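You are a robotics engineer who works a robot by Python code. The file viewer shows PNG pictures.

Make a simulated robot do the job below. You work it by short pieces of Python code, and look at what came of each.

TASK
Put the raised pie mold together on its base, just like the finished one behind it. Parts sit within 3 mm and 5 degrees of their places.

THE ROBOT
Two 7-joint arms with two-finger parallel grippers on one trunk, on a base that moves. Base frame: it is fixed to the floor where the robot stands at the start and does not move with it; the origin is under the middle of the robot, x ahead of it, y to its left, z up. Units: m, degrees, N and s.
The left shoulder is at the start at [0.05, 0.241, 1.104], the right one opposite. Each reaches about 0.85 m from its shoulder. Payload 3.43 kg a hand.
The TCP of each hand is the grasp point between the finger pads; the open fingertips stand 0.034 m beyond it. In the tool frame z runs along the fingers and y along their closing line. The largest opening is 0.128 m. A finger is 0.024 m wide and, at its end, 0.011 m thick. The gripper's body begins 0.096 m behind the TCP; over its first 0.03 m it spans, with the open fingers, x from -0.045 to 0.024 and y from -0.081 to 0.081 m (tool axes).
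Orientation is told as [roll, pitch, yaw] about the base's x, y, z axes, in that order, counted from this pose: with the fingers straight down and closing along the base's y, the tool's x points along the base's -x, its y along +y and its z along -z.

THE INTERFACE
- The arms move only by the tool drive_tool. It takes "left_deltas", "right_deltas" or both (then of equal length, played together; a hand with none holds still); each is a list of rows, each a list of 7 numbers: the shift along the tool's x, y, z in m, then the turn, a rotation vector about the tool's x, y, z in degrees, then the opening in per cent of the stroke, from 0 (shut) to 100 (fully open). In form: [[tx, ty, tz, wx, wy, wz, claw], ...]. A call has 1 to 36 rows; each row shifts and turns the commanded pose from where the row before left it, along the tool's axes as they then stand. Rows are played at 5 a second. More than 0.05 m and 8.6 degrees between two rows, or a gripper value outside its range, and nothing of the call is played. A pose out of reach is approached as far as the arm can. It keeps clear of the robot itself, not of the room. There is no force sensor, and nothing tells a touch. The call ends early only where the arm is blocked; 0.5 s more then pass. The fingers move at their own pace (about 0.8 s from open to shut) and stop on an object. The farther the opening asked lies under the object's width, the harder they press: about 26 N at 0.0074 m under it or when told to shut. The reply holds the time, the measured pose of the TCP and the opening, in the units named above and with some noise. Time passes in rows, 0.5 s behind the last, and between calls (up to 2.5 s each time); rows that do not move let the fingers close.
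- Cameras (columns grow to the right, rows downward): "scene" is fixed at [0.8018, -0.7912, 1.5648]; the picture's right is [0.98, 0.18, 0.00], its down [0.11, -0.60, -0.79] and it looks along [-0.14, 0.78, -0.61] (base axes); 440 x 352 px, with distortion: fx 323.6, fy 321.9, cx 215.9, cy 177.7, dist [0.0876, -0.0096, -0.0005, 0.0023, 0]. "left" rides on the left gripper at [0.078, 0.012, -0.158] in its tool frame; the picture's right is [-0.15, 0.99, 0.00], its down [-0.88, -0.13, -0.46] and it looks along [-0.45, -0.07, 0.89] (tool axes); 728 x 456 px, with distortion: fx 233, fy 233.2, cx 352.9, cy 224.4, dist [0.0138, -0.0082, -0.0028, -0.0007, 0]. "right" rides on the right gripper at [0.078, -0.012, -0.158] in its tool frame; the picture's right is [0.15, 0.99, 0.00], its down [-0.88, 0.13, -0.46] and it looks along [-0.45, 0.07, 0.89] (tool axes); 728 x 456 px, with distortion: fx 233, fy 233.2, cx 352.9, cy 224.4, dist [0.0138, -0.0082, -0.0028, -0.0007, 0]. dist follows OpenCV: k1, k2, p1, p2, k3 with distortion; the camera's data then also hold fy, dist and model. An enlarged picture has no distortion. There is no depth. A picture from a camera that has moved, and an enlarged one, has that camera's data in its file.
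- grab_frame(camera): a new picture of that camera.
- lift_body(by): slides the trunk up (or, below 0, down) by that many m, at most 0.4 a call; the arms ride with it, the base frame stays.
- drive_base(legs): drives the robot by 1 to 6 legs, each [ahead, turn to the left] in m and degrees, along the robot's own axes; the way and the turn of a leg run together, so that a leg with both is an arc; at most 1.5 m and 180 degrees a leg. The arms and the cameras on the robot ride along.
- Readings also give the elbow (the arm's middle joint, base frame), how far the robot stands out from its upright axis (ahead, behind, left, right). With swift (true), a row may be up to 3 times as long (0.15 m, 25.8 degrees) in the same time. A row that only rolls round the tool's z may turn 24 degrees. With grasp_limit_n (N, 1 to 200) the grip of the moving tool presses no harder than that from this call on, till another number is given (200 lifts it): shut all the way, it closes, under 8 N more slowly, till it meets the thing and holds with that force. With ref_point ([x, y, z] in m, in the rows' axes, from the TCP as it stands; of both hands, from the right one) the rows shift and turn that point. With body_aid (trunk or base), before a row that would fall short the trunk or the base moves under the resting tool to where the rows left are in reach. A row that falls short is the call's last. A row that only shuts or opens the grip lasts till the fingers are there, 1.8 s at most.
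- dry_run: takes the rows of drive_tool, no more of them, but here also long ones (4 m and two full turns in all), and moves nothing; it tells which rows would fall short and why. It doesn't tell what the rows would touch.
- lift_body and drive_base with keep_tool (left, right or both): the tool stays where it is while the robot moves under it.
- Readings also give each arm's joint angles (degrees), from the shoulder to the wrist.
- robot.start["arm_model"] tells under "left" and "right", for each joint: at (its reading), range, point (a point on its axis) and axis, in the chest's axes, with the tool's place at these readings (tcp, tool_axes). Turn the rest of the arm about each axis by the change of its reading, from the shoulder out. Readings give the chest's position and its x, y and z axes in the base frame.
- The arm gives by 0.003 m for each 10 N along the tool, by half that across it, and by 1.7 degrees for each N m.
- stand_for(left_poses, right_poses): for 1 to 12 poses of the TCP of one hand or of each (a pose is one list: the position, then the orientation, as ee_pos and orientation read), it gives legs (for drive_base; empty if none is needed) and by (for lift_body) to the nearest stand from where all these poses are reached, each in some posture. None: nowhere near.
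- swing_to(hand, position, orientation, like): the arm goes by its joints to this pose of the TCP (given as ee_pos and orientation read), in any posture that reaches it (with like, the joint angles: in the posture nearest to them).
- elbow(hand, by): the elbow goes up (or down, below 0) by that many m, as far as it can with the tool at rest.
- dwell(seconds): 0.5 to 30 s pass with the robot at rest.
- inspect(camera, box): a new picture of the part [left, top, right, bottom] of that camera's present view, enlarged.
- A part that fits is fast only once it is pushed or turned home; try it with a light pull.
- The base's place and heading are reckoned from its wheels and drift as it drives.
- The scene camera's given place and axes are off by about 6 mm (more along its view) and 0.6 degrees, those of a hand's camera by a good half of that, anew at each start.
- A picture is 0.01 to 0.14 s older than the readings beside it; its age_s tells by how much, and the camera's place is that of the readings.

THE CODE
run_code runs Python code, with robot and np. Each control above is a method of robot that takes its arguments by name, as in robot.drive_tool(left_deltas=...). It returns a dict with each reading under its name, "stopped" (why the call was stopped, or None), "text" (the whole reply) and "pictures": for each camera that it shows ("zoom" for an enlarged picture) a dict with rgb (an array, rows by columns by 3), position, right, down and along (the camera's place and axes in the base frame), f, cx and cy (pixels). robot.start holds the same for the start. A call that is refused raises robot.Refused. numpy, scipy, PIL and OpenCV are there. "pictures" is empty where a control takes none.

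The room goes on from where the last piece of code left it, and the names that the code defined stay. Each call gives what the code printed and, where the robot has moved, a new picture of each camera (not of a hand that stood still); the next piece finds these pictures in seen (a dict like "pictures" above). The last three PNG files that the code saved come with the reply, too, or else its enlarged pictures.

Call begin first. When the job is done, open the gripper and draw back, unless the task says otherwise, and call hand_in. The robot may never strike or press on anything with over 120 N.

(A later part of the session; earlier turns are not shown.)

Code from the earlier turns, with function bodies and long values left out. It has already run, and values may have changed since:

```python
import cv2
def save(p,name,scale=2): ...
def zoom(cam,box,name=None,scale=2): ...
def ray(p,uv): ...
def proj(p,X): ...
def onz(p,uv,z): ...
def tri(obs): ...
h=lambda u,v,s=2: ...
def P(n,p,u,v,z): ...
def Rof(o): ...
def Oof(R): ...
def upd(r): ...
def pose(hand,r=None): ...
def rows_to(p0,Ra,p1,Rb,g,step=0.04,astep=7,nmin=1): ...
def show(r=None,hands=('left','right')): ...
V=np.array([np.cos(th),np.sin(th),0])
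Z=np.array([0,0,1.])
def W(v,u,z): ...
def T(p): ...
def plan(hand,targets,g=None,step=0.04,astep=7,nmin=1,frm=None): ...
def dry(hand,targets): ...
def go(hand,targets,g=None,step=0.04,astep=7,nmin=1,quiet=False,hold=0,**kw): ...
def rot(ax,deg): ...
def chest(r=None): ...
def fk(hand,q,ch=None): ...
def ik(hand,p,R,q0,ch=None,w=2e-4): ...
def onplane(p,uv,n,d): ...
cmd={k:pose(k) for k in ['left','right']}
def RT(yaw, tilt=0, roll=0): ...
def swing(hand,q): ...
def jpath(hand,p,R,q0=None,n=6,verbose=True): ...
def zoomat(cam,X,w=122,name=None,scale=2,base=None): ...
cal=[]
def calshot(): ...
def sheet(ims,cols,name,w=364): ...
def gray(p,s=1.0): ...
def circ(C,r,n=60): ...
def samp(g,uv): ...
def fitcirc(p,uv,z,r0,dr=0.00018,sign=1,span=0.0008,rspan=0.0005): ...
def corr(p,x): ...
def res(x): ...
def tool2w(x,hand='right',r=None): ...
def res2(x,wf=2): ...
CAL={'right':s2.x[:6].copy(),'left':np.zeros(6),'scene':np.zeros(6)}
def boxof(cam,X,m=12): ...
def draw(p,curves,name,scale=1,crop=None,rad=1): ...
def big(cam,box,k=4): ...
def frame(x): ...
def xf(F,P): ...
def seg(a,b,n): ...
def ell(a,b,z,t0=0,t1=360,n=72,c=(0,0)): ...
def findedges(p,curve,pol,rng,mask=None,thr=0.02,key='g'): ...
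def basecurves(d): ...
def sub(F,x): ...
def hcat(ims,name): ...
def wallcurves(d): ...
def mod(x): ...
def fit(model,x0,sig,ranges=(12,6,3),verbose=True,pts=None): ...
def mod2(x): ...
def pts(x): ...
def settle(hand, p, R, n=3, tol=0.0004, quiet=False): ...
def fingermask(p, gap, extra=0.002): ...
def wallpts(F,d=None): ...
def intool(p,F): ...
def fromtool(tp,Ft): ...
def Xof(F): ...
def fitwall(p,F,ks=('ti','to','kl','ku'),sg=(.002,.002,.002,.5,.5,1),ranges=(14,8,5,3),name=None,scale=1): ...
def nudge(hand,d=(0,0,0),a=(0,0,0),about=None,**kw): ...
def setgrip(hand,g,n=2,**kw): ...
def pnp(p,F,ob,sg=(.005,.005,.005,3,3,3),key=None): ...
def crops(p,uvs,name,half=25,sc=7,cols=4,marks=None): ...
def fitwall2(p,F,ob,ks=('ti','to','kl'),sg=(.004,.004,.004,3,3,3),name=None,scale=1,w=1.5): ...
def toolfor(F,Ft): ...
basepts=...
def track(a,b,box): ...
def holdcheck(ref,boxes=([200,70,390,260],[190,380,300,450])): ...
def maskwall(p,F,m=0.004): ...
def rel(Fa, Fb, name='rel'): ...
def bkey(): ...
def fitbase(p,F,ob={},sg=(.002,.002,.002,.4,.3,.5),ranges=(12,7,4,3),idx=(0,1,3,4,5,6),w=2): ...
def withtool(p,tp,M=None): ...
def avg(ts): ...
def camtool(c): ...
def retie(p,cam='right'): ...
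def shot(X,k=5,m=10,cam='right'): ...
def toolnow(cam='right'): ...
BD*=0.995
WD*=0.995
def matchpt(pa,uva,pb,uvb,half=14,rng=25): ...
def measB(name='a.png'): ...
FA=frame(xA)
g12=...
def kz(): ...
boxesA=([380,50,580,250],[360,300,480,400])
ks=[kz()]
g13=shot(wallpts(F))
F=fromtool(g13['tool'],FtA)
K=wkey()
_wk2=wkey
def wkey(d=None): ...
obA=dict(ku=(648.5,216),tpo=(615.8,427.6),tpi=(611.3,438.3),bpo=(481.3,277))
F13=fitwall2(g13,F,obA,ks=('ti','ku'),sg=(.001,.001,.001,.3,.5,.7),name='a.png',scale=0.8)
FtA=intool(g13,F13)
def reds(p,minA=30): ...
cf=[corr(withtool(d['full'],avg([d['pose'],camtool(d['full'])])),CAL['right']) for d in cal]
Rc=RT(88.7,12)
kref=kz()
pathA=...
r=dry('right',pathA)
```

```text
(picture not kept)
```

```python
r=upd(robot.elbow(hand='right',by=0.06)); print(T(r['right_ee_pos']),T(r['right_elbow']),r['right_joint angles'],r['stopped'])
FBase=frame([0.7572,-0.0152,0.8682,0,0,-1.28])
def flip(F): return F[0],F[1]@rot(Z,180)
def goto_tool(pt,Rt,hand='right',**kw):
    pm,Rm=toolnow(hand); p,R=cmd[hand]
    return go(hand,[(p+pt-pm,Rt@Rm.T@R)],**kw)
FAt=flip(FBase)
pt,Rt=toolfor(FAt,FtA); print(T(pt))
goto_tool(pt+0.024*V+0.078*Z,Rt,step=0.005)
nudge('right',(0,0,-0.068),step=0.005); holdcheck(kref,boxesA)
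upd(robot.dwell(seconds=0.5))
F=fromtool(toolnow(),FtA)
g14=shot(np.r_[wallpts(F),basepts(FBase),wallpts(FBase)]); F=fromtool(g14['tool'],FtA)
draw(g14,[xf(F,c) for c in wallcurves(WD).values()]+[xf(FBase,c) for c,_ in basecurves(BD)],'a.png');
zoom('scene',[212,128,286,188],'b.png');
```

```text
[ 0.834  -0.0221  1.0004] [ 0.6319 -0.2916  1.1726] [105.6, 42.4, -94.1, 64.5, 104.8, -91.0, -36.3] None
[ 0.8055 -0.019   0.9176]
right T [ 0.8294 -0.0204  0.9941] err mm [-1.2 -3.1  1.4] deg [0.01 0.03 0.01] gap 0.004 q [104.8, 43.0, -93.7, 66.2, 104.8, -90.3, -35.6] elb [ 0.6339 -0.2919  1.1667] chz 1.1098
right T [ 0.8303 -0.0195  0.9274] err mm [-0.3 -2.2  2.7] deg [0.01 0.03 0.01] gap 0.004 q [97.6, 44.9, -93.9, 69.6, 101.8, -83.3, -35.3] elb [ 0.6407 -0.3031  1.14  ] chz 1.1098
   hold [(array([-0.1, -0.4]), 0.49), (array([ 0.1, -0.1]), 0.81)] 0.004
at 225 s; pictures: scene, right, a.png, b.png
```

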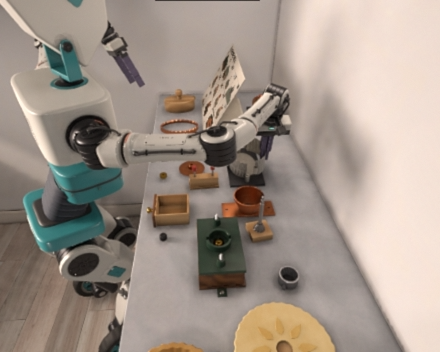

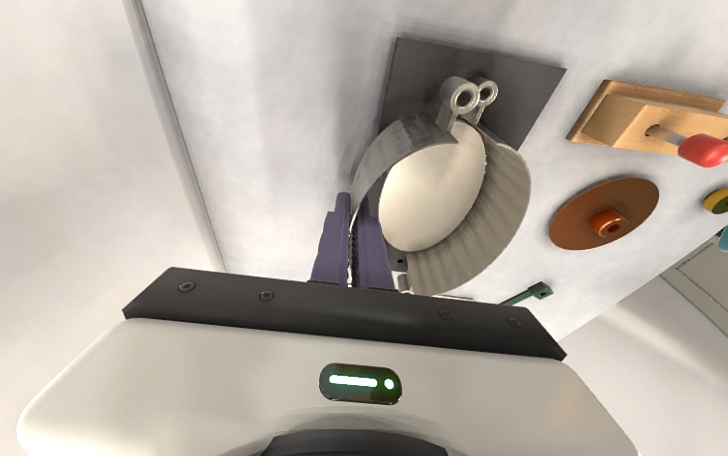

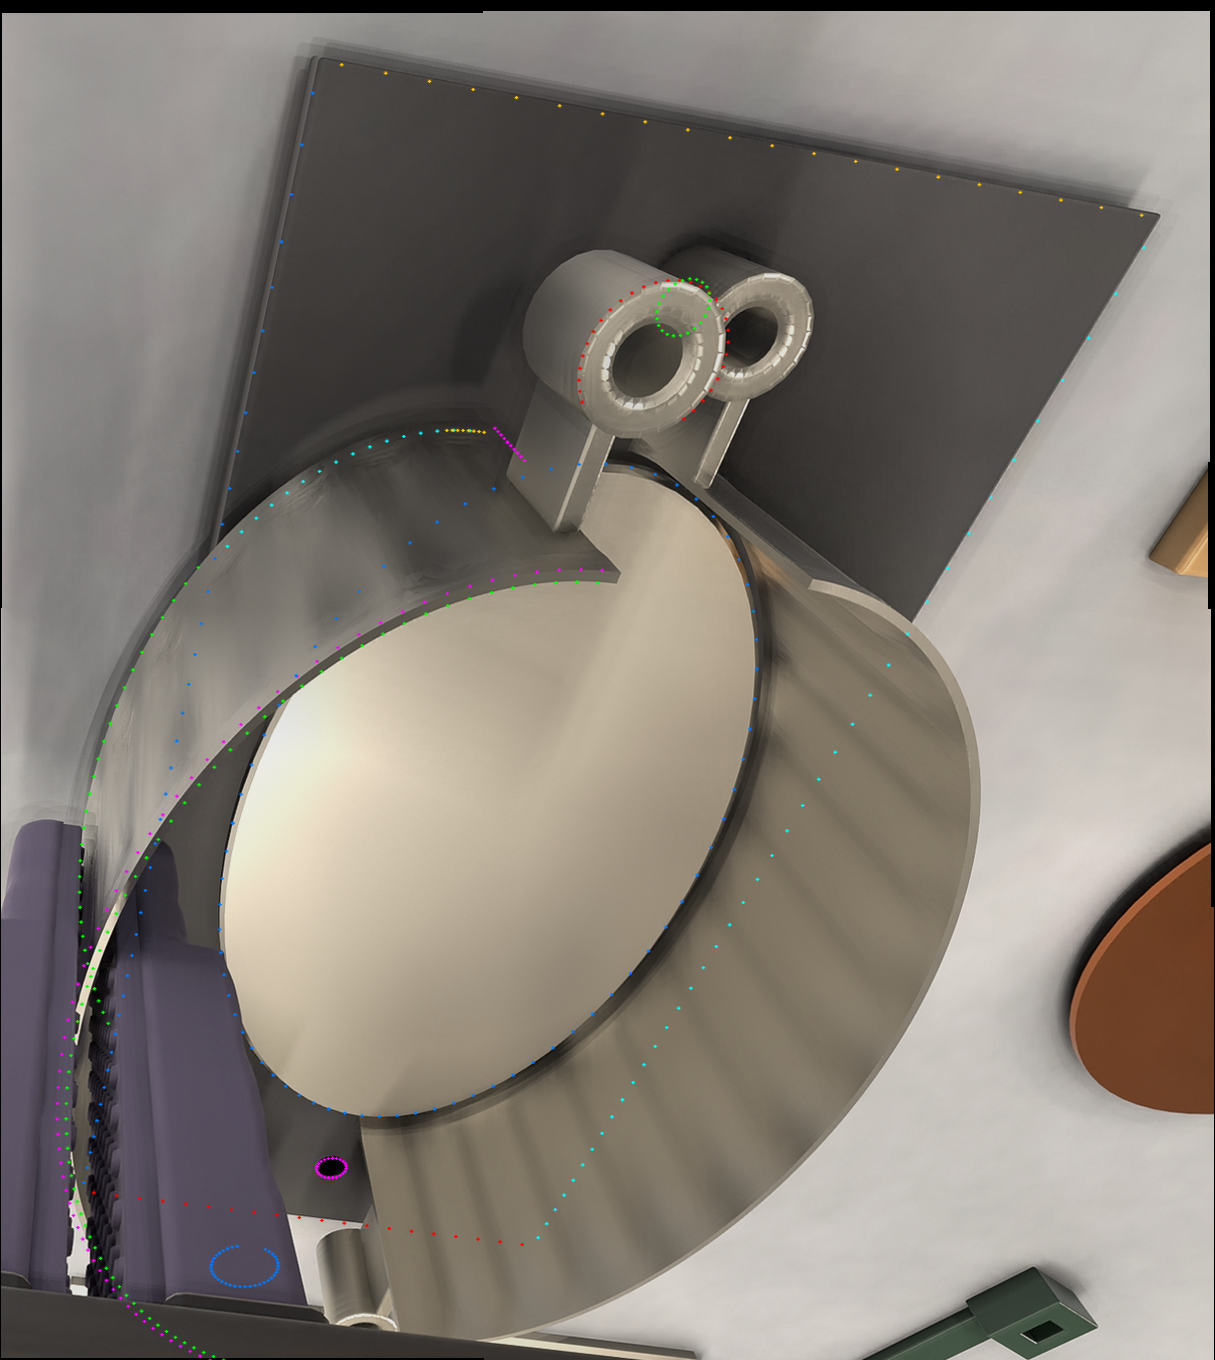

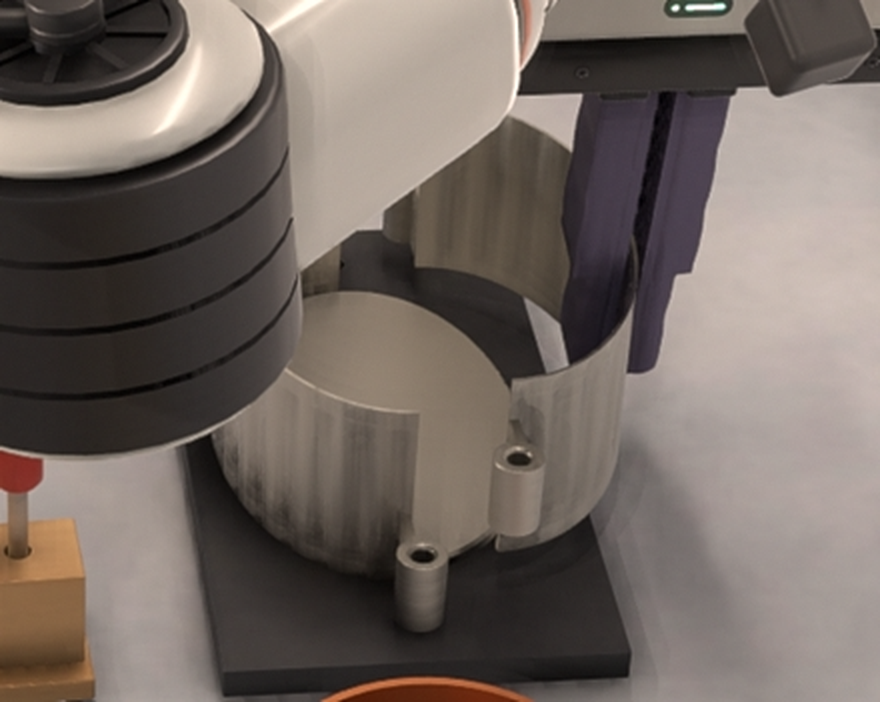

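```python
crops(g14,[(1160,214),(318,57),(331,1167),(620,577)],'a.png')
```

```text
at 225 s; pictures: a.png
```

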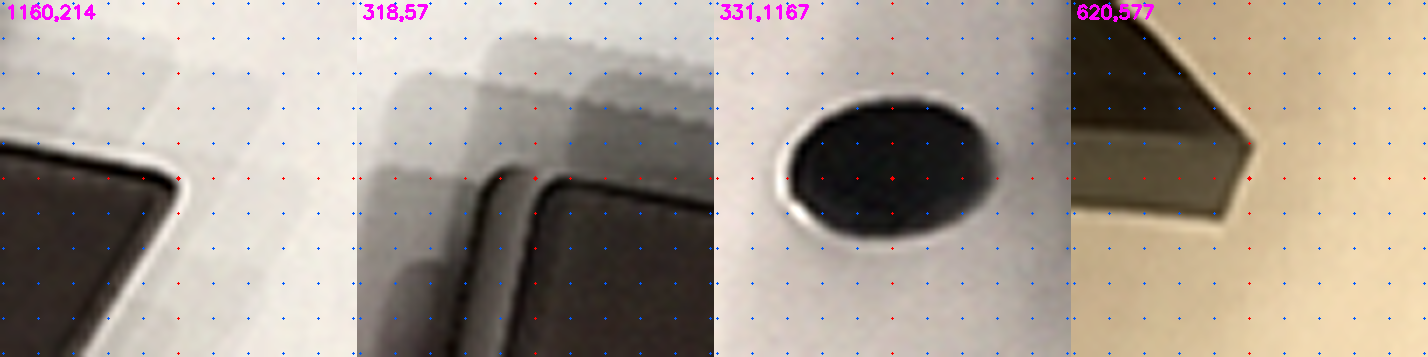

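```python
def measA(g=None,name='a.png',ref=None):
    if g is None:
        upd(robot.dwell(seconds=0.5))
        F=fromtool(toolnow(),FtA)
        g=shot(np.r_[wallpts(F),basepts(FBase),wallpts(FBase)])
    F=fromtool(g['tool'],FtA)
    K=bkey(); ob={}
    for k,uv in dict(nr=(1161.5,213.7),fr=(317,56),hp=(331,1165.5)).items():
        uv2,sc=matchpt(g14,uv,g,proj(g,xf(FBase,K[k])),half=14 if k!='hp' else 20); 
        if sc>0.9: ob[k]=uv2
        else: print('no match',k,round(sc,2))
    q=dict(g); q['mask']=maskwall(g,F,0.002); q['mask']=maskwall(q,FBase,0.0005)
    Fb=fitbase(q,FBase,ob,ranges=(16,10,6,4,3),idx=(1,2,3,5,6))
    K=wkey()
    print('hold',[(matchpt(g14,proj(g14,xf(fromtool(g14['tool'],FtA),K[k])),g,proj(g,xf(F,K[k])),half=hh,rng=15)[0]-proj(g,xf(F,K[k]))).round(1) for k,hh in (('ku',55),('tpo',12))])
    rel(flip(F),Fb)
    cw=wallcurves(WD)
    if name: draw(g,[np.concatenate([xf(F,cw[k]) for k in ('ti','to','ku','kl')]),np.concatenate([xf(Fb,c) for c,_ in basecurves(BD)]),np.concatenate([xf(Fb,cw[k]) for k in ('ti','to','ku','kl')])],name,0.9)
    return g,F,Fb
_,F14,Fb14=measA(g14)
```

```text
med abs px [None, (10, 0.25), (20, 3.03), (6, 0.46), (18, 0.95)]
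pts [array([-0.1, -0.3]), array([ 0.1, -0. ]), array([-0.1,  0.1])]
base [ 0.7574 -0.0157  0.8681 -0.0771 -0.0464 -1.2083] sd [0.08 0.03 0.2  0.11 0.25 0.03]
hold [array([-0.,  0.]), array([-0.,  0.])]
rel [24.67 -0.28  9.71] [-0.1   0.14  0.18] knuckle offsets [24.96 -0.28  9.87] [24.37 -0.28  9.54]
at 225 s; pictures: a.png
```

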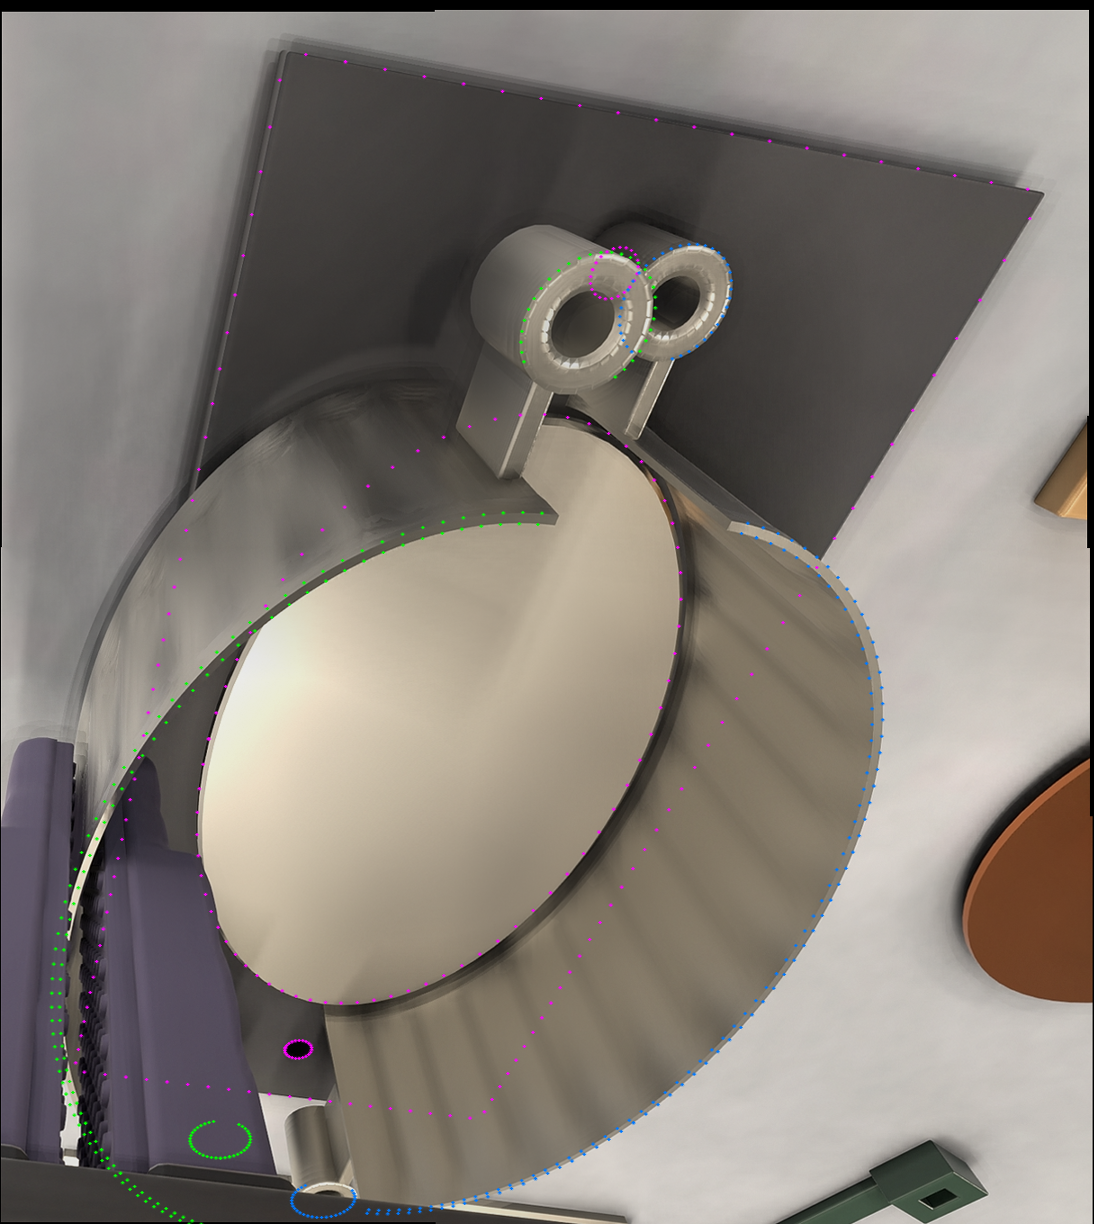

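```python
nudge('right',(-0.0046,0.0004,-0.0090),(0.1,-0.1,-0.15),about=F14[0],step=0.0015)
g15,F15,Fb15=measA()
sc1=zoom('scene',[212,128,286,188],'b.png');
```

```text
right T [ 0.8247 -0.0192  0.9191] err mm [-1.2 -2.1  3.3] deg [-0.19  0.03  0.14] gap 0.004 q [96.3, 45.7, -94.2, 71.8, 101.1, -81.5, -34.2] elb [ 0.6332 -0.3028  1.1378] chz 1.1156
med abs px [None, (10, 0.15), (19, 0.44), None, (8, 0.93)]
pts [array([-0.1, -0.1]), array([ 0. , -0.2]), array([ 0.1, -0. ])]
base [ 0.7567 -0.0154  0.8688 -0.1199 -0.0851 -1.2481] sd [0.08 0.03 0.2  0.11 0.25 0.03]
hold [array([-0.1,  0.1]), array([-0.2,  0.1])]
rel [19.36  0.16  0.58] [-0.07  0.23  0.18] knuckle offsets [19.66  0.16  0.69] [19.05  0.16  0.47]
at 227 s; pictures: scene, right, a.png, b.png
```

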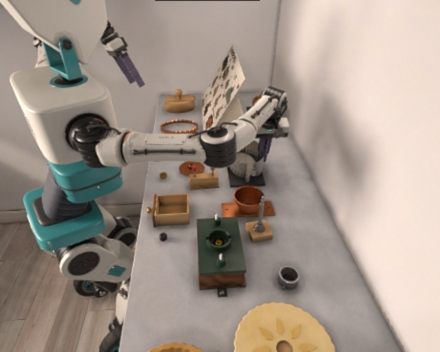

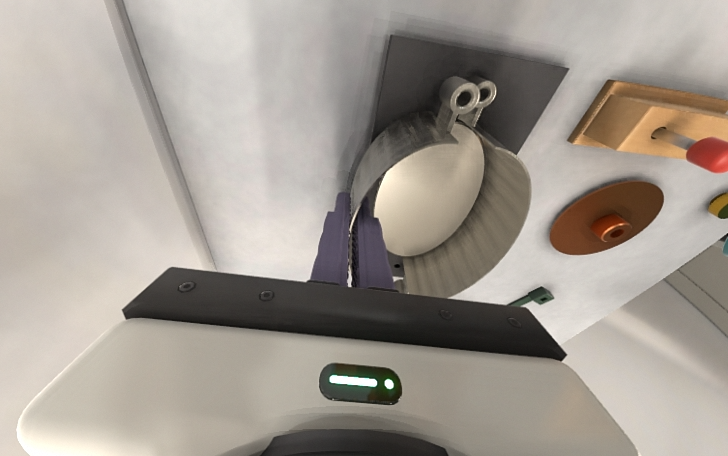

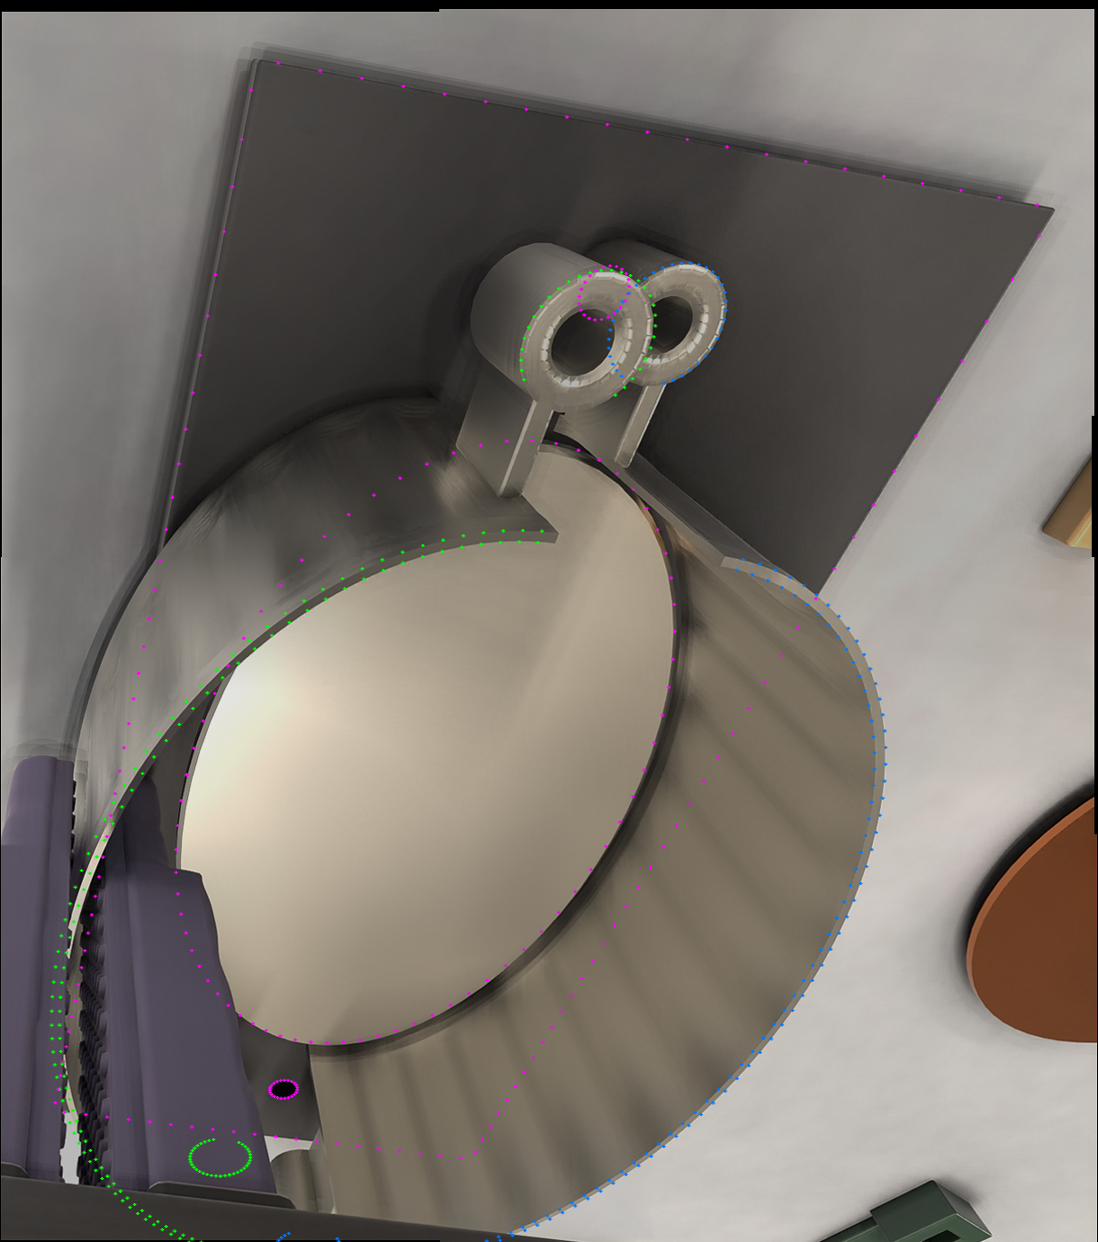

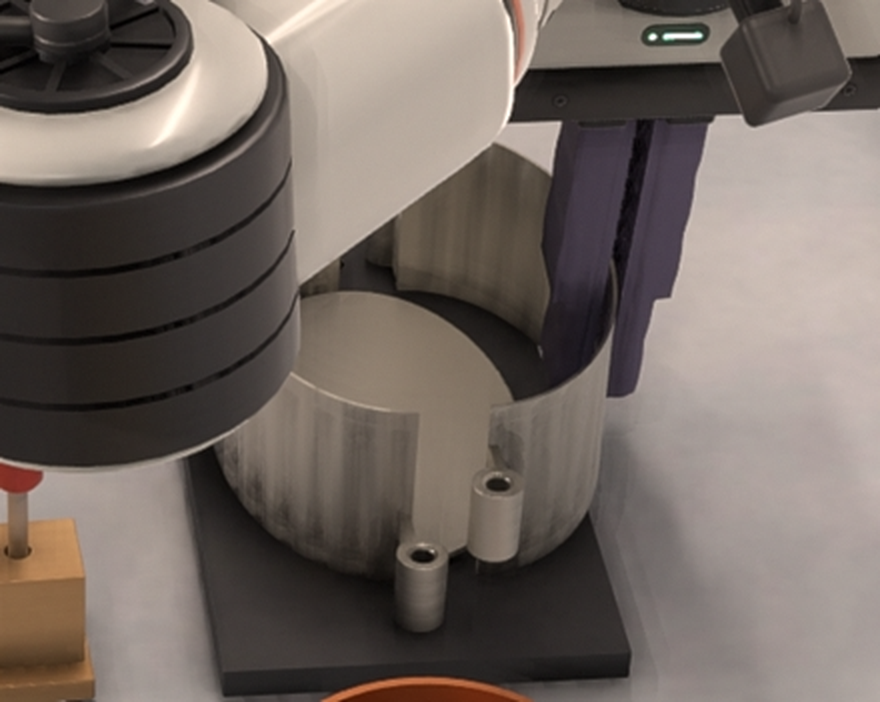

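```python
nudge('right',(-0.002,0,-0.0007),(0,-0.1,-0.1),about=F15[0],step=0.001)
nudge('right',(-0.006,0.0001,0),step=0.001)
g16,F16,Fb16=measA()
sc2=zoom('scene',[212,128,286,188],'b.png');
def scB(a,b): print('B in scene: near knuckle',track(a,b,[194,268,218,318]),'wall',track(a,b,[150,190,200,215]),'far end',track(a,b,[155,130,175,150]),'base',track(a,b,[100,320,150,351]))
scB(sc1,sc2)
```

```text
right T [ 0.8225 -0.0187  0.9181] err mm [-1.3 -1.5  3. ] deg [-0.09  0.13 -0.26] gap 0.004 q [96.3, 46.1, -94.3, 72.8, 100.9, -81.3, -33.2] elb [ 0.6356 -0.3064  1.1375] chz 1.1157
right T [ 0.8174 -0.0205  0.9178] err mm [-0.5 -3.4  2.7] deg [ 0.01  0.13 -0.36] gap 0.004 q [96.4, 46.9, -94.2, 74.8, 100.7, -81.2, -31.9] elb [ 0.6323 -0.3118  1.1384] chz 1.1157
no match hp 0.86
med abs px [None, (11, 0.1), (20, 0.38), None, (9, 1.05)]
pts [array([-0.1, -0.1]), array([-0. , -0.1])]
base [ 0.7571 -0.0157  0.8683 -0.0709  0.018  -1.3139] sd [0.1  0.03 0.43 0.16 0.29 0.03]
hold [array([0.3, 0.3]), array([0.1, 0.4])]
rel [11.35 -0.11  0.9 ] [-0.03  0.03 -0.31] knuckle offsets [10.83 -0.11  0.94] [11.87 -0.11  0.85]
B in scene: near knuckle (array([ 1. , -0.7]), 0.91) wall (array([ 0.4, -0.2]), 0.89) far end (array([ 7.3, -0.7]), 0.82) base (array([0, 0]), 1.0)
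at 231 s; pictures: scene, right, a.png, b.png
```

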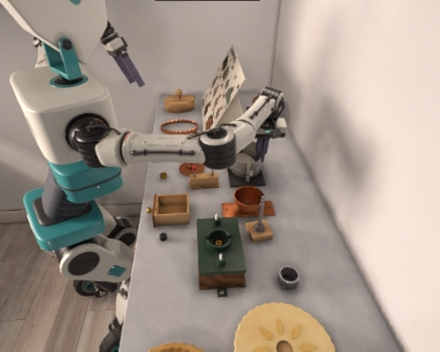

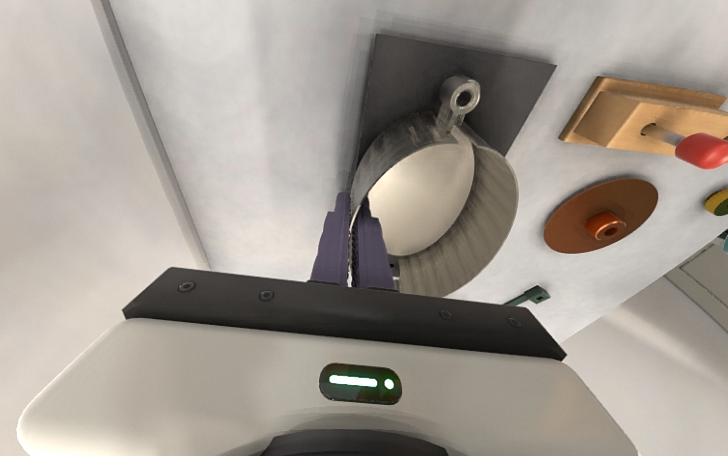

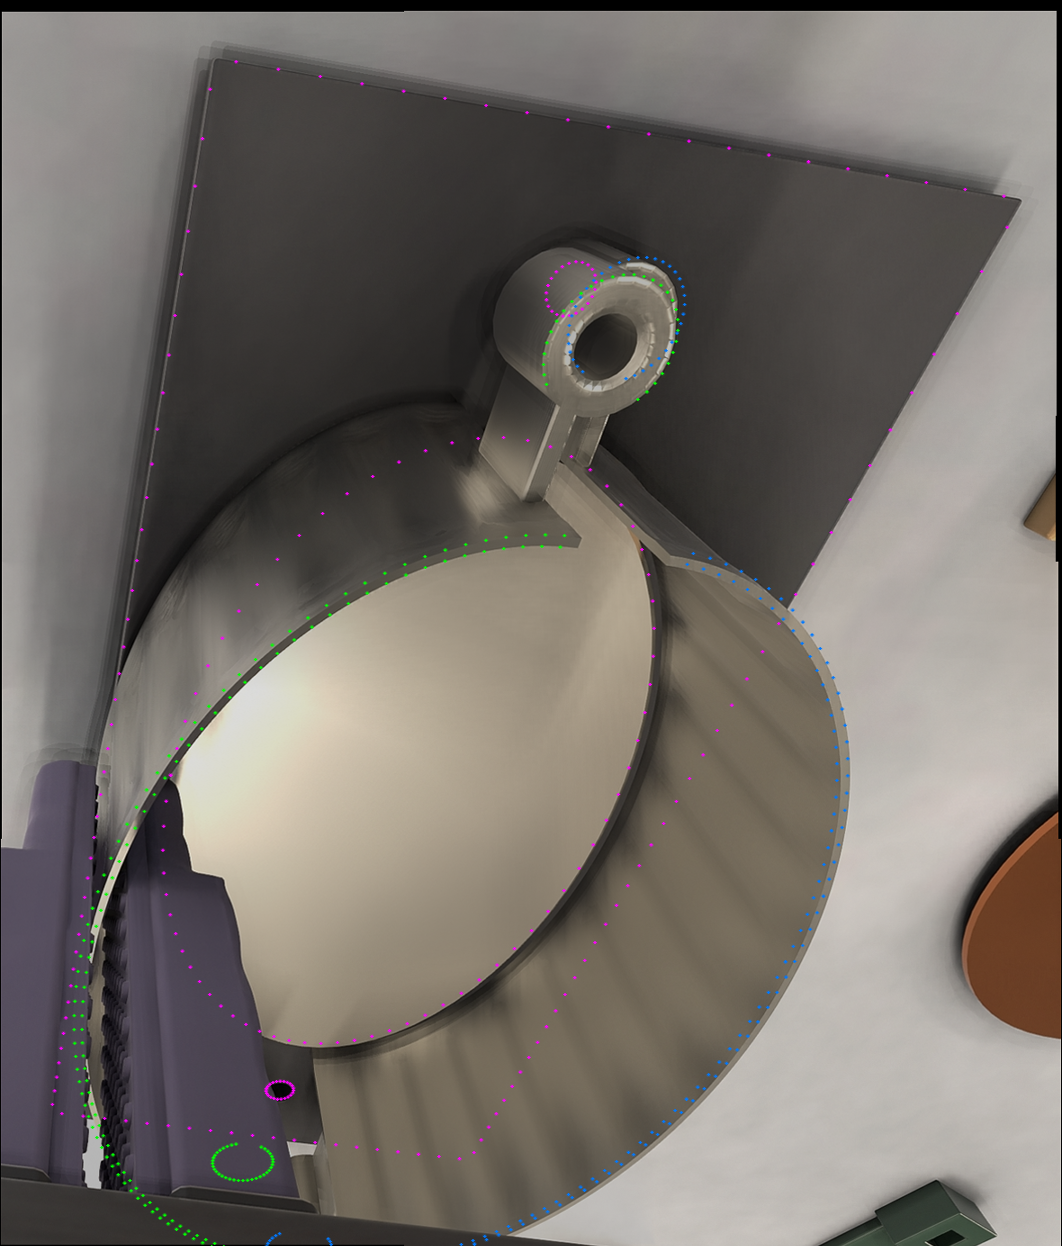

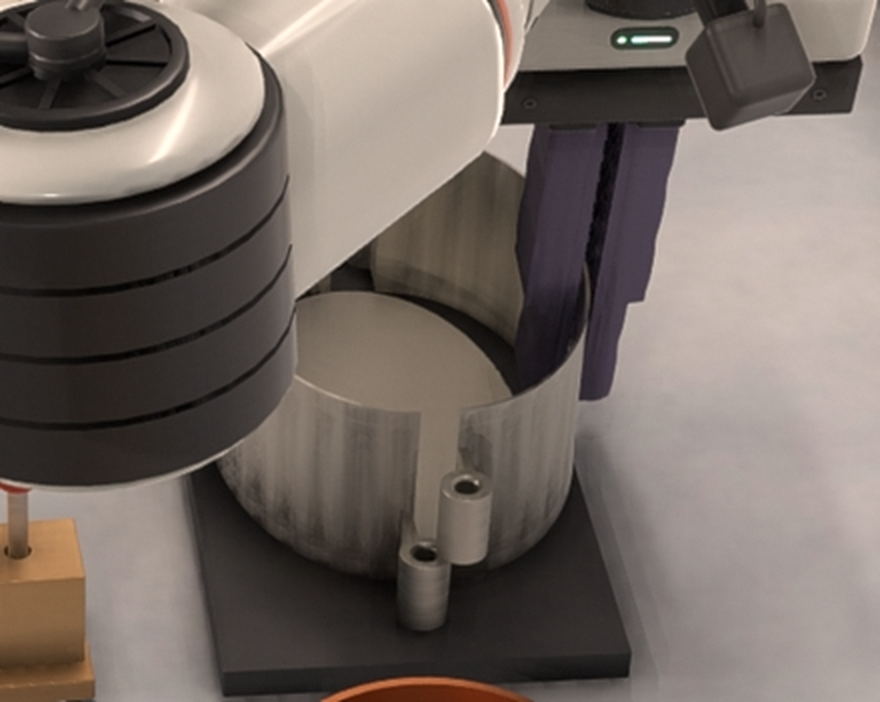

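```python
k0=kz()
nudge('right',(0.001,0,-0.001),step=0.001); k1=kz(); print([track(k0,k1,b) for b in boxesA])
g17,F17,Fb17=measA(name=None)
setgrip('right',8,3); upd(robot.dwell(seconds=0.5)); k2=kz(); print([track(k1,k2,b) for b in boxesA])
sc3=zoom('scene',[212,128,286,188],'b.png');
g18,F18,Fb18=measA()
```

```text
right T [ 0.8166 -0.0188  0.9171] err mm [-2.3 -1.7  3. ] deg [-0.09  0.13 -0.36] gap 0.004 q [96.3, 46.7, -94.2, 74.6, 100.6, -81.2, -32.0] elb [ 0.6342 -0.3084  1.1378] chz 1.1157
[(array([-0. , -0.1]), 0.77), (array([ 0.3, -0.1]), 0.87)]
no match hp 0.89
med abs px [None, (11, 0.13), (20, 0.37), None, (9, 1.15)]
pts [array([-0.1, -0.1]), array([-0. , -0.2])]
base [ 0.7567 -0.0159  0.8671 -0.1429 -0.0184 -1.3332] sd [0.1  0.03 0.44 0.17 0.29 0.03]
hold [array([0.1, 0.1]), array([0.1, 0.4])]
rel [11.53  0.48  0.34] [-0.01  0.1  -0.31] knuckle offsets [11.02  0.48  0.35] [12.05  0.48  0.33]
gap 0.0096 [ 0.8164 -0.0192  0.917 ] None
[(array([-1.1,  2. ]), 0.85), (array([-1.3,  2.2]), 0.89)]
no match hp 0.26
med abs px [None, (11, 0.21), (20, 0.3), None, (11, 1.39)]
pts [array([-0.1, -0.1]), array([-0. , -0.1])]
base [ 0.7567 -0.0159  0.8671 -0.1073 -0.0268 -1.3265] sd [0.1  0.03 0.44 0.17 0.29 0.03]
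hold [array([-0.8,  2.2]), array([-1. ,  2.8])]
rel [11.57  0.42  0.26] [-0.04  0.11 -0.32] knuckle offsets [11.03  0.42  0.33] [12.1   0.42  0.19]
at 234 s; pictures: scene, right, b.png, a.png
```

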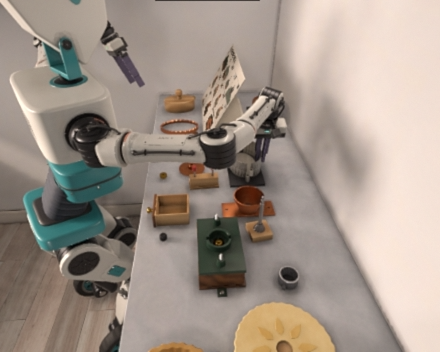

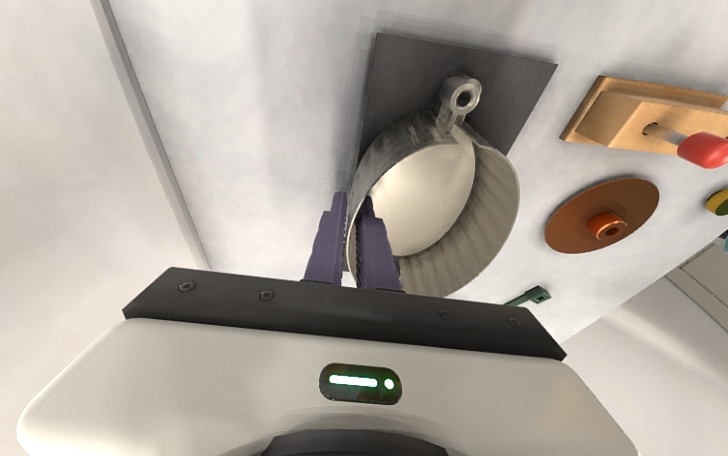

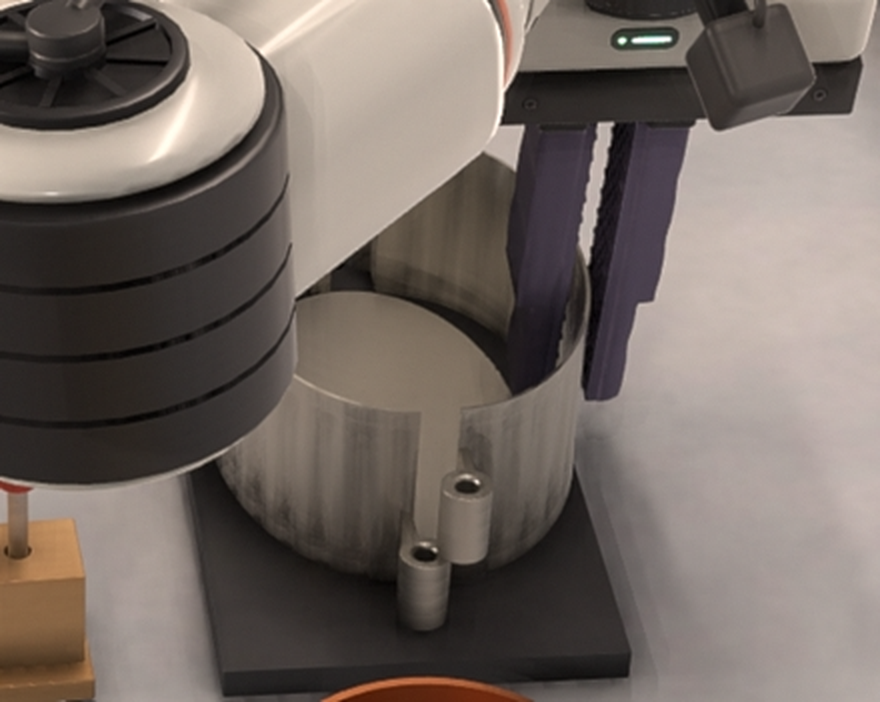

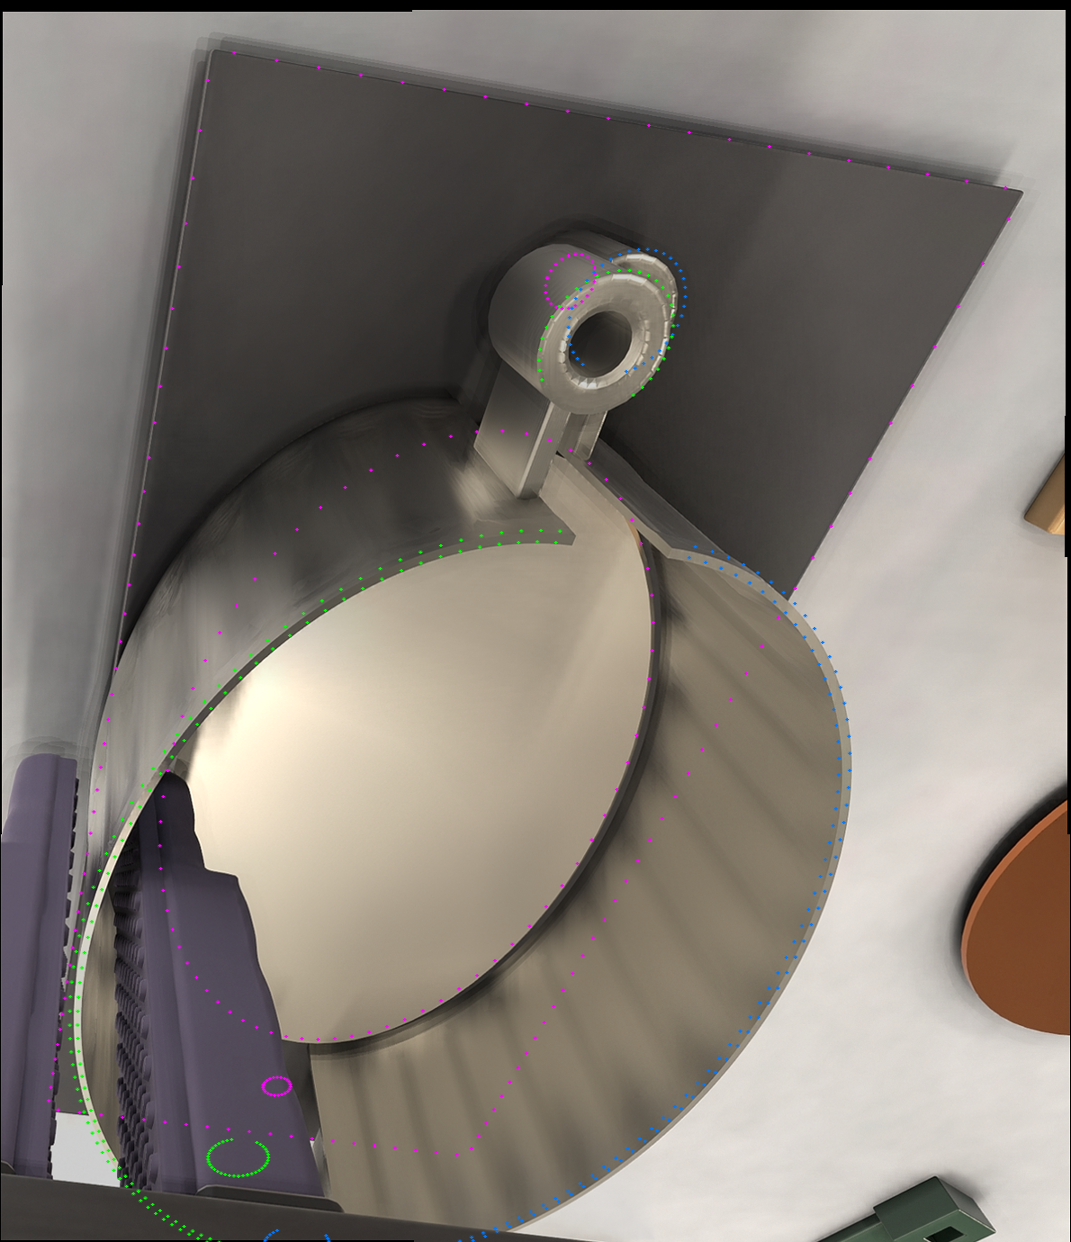

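```python
cw=wallcurves(WD); K=wkey()
def fitflat(g,Fb,x0,flipA,ks,ob={},ranges=(6,4,3),w=1.0,pol={}):
    # wall lying flat on the base: x = dv, du, yaw (in the base's frame)
    cw=wallcurves(WD); K=wkey()
    def FF(x):
        F=(xf(Fb,[x[0],x[1],x[3]]),Fb[1]@rot(Z,x[2])); return flip(F) if flipA else F
    md=lambda x:[(g,xf(FF(x),cw[k]),pol.get(k,0)) for k in ks]
    x,sd=fit(md,np.r_[x0,0],[.002,.002,1.5,.0004],ranges,pts=(lambda x:[(g,xf(FF(x),K[k]),np.array(uv),w) for k,uv in ob.items()]) if ob else None)
    F=FF(x); rel(flip(F) if flipA else F,Fb,'A' if flipA else 'B'); return F
q=dict(g18); q.pop('mask')
ob={k:matchpt(g14,proj(g14,xf(fromtool(g14['tool'],FtA),K[k])),g18,proj(g18,xf(F18,K[k])),half=hh,rng=15)[0] for k,hh in (('ku',55),('tpo',12))}
FA18=fitflat(q,Fb18,[0.0115,0.0007,0],True,('ti','to'),ob)
setgrip('right',0,4); upd(robot.dwell(seconds=0.5)); k3=kz(); print([track(k2,k3,b) for b in boxesA])
FtA_old=FtA; FtA_flat=intool(g18,FA18)
print(xf(FtA_flat,K['mid']),FtA_flat[1])
draw(g18,[np.concatenate([xf(FA18,cw[k]) for k in ('ti','to','ku','kl')])],'a.png',1,[0,250,750,1380]);
```

```text
med abs px [(56, 0.31), (53, 0.41)]
pts [array([-0.6,  0.5]), array([ 0.9, -0.6])]
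A [11.05  0.75  0.12] [0.   0.   0.01] knuckle offsets [11.07  0.75  0.12] [11.03  0.75  0.12]
gap 0.0038 [ 0.8165 -0.0193  0.917 ] None
[(array([-0.1, -0.1]), 0.99), (array([-0., -0.]), 0.99)]
[-0.0061 -0.001  -0.0122] [[ 0.0078  0.9764 -0.2157]
 [ 1.     -0.0072  0.0038]
 [ 0.0021 -0.2158 -0.9764]]
at 236 s; pictures: scene, right, a.png
```

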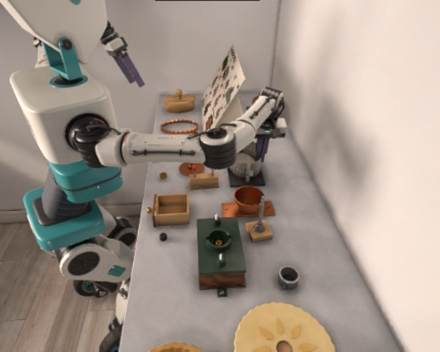

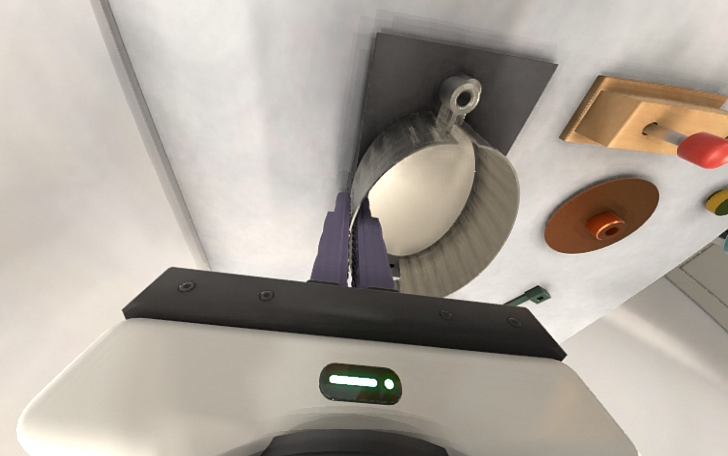

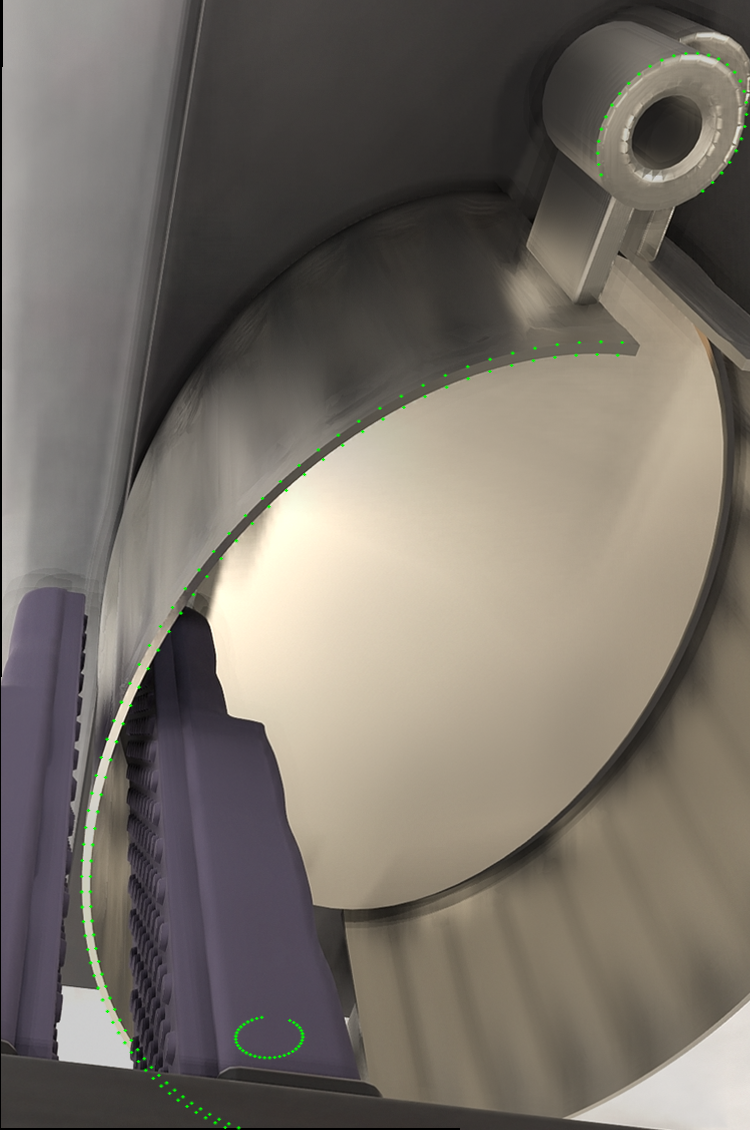

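```python
FtA=FtA_flat
def measA(g=None,name='a.png',xB=[-0.002,0.0012,1.2]):
    if g is None:
        upd(robot.dwell(seconds=0.5))
        F=fromtool(toolnow(),FtA)
        g=shot(np.r_[wallpts(F),basepts(FBase),wallpts(FBase)])
    F=fromtool(g['tool'],FtA)
    K=bkey(); ob={}
    for k,uv in dict(nr=(1161.5,213.7),fr=(317,56)).items():
        uv2,sc=matchpt(g14,uv,g,proj(g,xf(FBase,K[k]))); 
        if sc>0.85: ob[k]=uv2
        else: print('no match',k,round(sc,2))
    q=dict(g); q['mask']=maskwall(g,F,0.002); q['mask']=maskwall(q,FBase,0.0005)
    Fb=fitbase(q,FBase,ob,ranges=(16,10,6,4,3),idx=(1,2,3,6),sg=(.002,.002,.001,.2,.2,.5))
    K=wkey(); cw=wallcurves(WD)
    print('hold',[(matchpt(g18,proj(g18,xf(fromtool(g18['tool'],FtA),K[k])),g,proj(g,xf(F,K[k])),half=hh,rng=15)[0]-proj(g,xf(F,K[k]))).round(1) for k,hh in (('ku',55),('tpo',12))])
    rel(flip(F),Fb,'A')
    FB_=fitflat(g,Fb,xB,False,('ti','to'),ranges=(16,10,6,4,3),pol={'to':0})
    if name: draw(g,[np.concatenate([xf(F,cw[k]) for k in ('ti','to','ku','kl')]),np.concatenate([xf(Fb,c) for c,_ in basecurves(BD)]),np.concatenate([xf(FB_,cw[k]) for k in ('ti','to','ku','kl','bi0')])],name,0.9)
    return g,F,Fb,FB_
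_=measA(g18,None)
nudge('right',(-0.004,-0.0005,-0.0005),step=0.001)
g19,F19,Fb19,FB19=measA()
sc4=zoom('scene',[212,128,286,188],'b.png');
```

```text
med abs px [None, (11, 0.43), (20, 0.29), (11, 1.33)]
pts [array([-0.2, -0.1]), array([-0. , -0.2])]
base [ 0.7567 -0.0159  0.8673 -0.0245 -0.0398 -1.3278] sd [0.09 0.03 0.33 0.13 0.19 0.03]
hold [array([-0., -0.]), array([-0., -0.])]
A [11.04  0.75 -0.07] [-0.08  0.01  0.01] knuckle offsets [11.07  0.75  0.07] [11.02  0.75 -0.2 ]
med abs px [(50, 0.34), (49, 0.94)]
B [-1.43  0.63 -0.1 ] [0.   0.   1.29] knuckle offsets [ 0.71  0.66 -0.1 ] [-3.57  0.61 -0.1 ]
right T [ 0.8125 -0.0199  0.9158] err mm [-2.3 -2.3  2.2] deg [-0.09  0.23 -0.34] gap 0.0038 q [96.3, 47.1, -94.1, 75.5, 100.5, -81.2, -31.4] elb [ 0.6326 -0.31    1.1397] chz 1.1157
med abs px [None, (11, 0.18), (20, 0.34), (9, 1.53)]
pts [array([-0.1,  0. ]), array([-0.2,  0. ])]
base [ 0.7556 -0.0156  0.8661  0.0065 -0.0741 -1.3961] sd [0.09 0.03 0.33 0.13 0.19 0.03]
hold [array([-0.2, -0.2]), array([ 0. , -0.3])]
A [8.75 0.64 1.41] [-0.08  0.06  0.05] knuckle offsets [8.83 0.64 1.54] [8.68 0.64 1.27]
med abs px [(50, 0.34), (50, 0.84)]
B [-1.8   1.09 -0.  ] [0.   0.   2.01] knuckle offsets [ 1.53  1.15 -0.  ] [-5.13  1.03 -0.  ]
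at 237 s; pictures: scene, right, a.png, b.png
```

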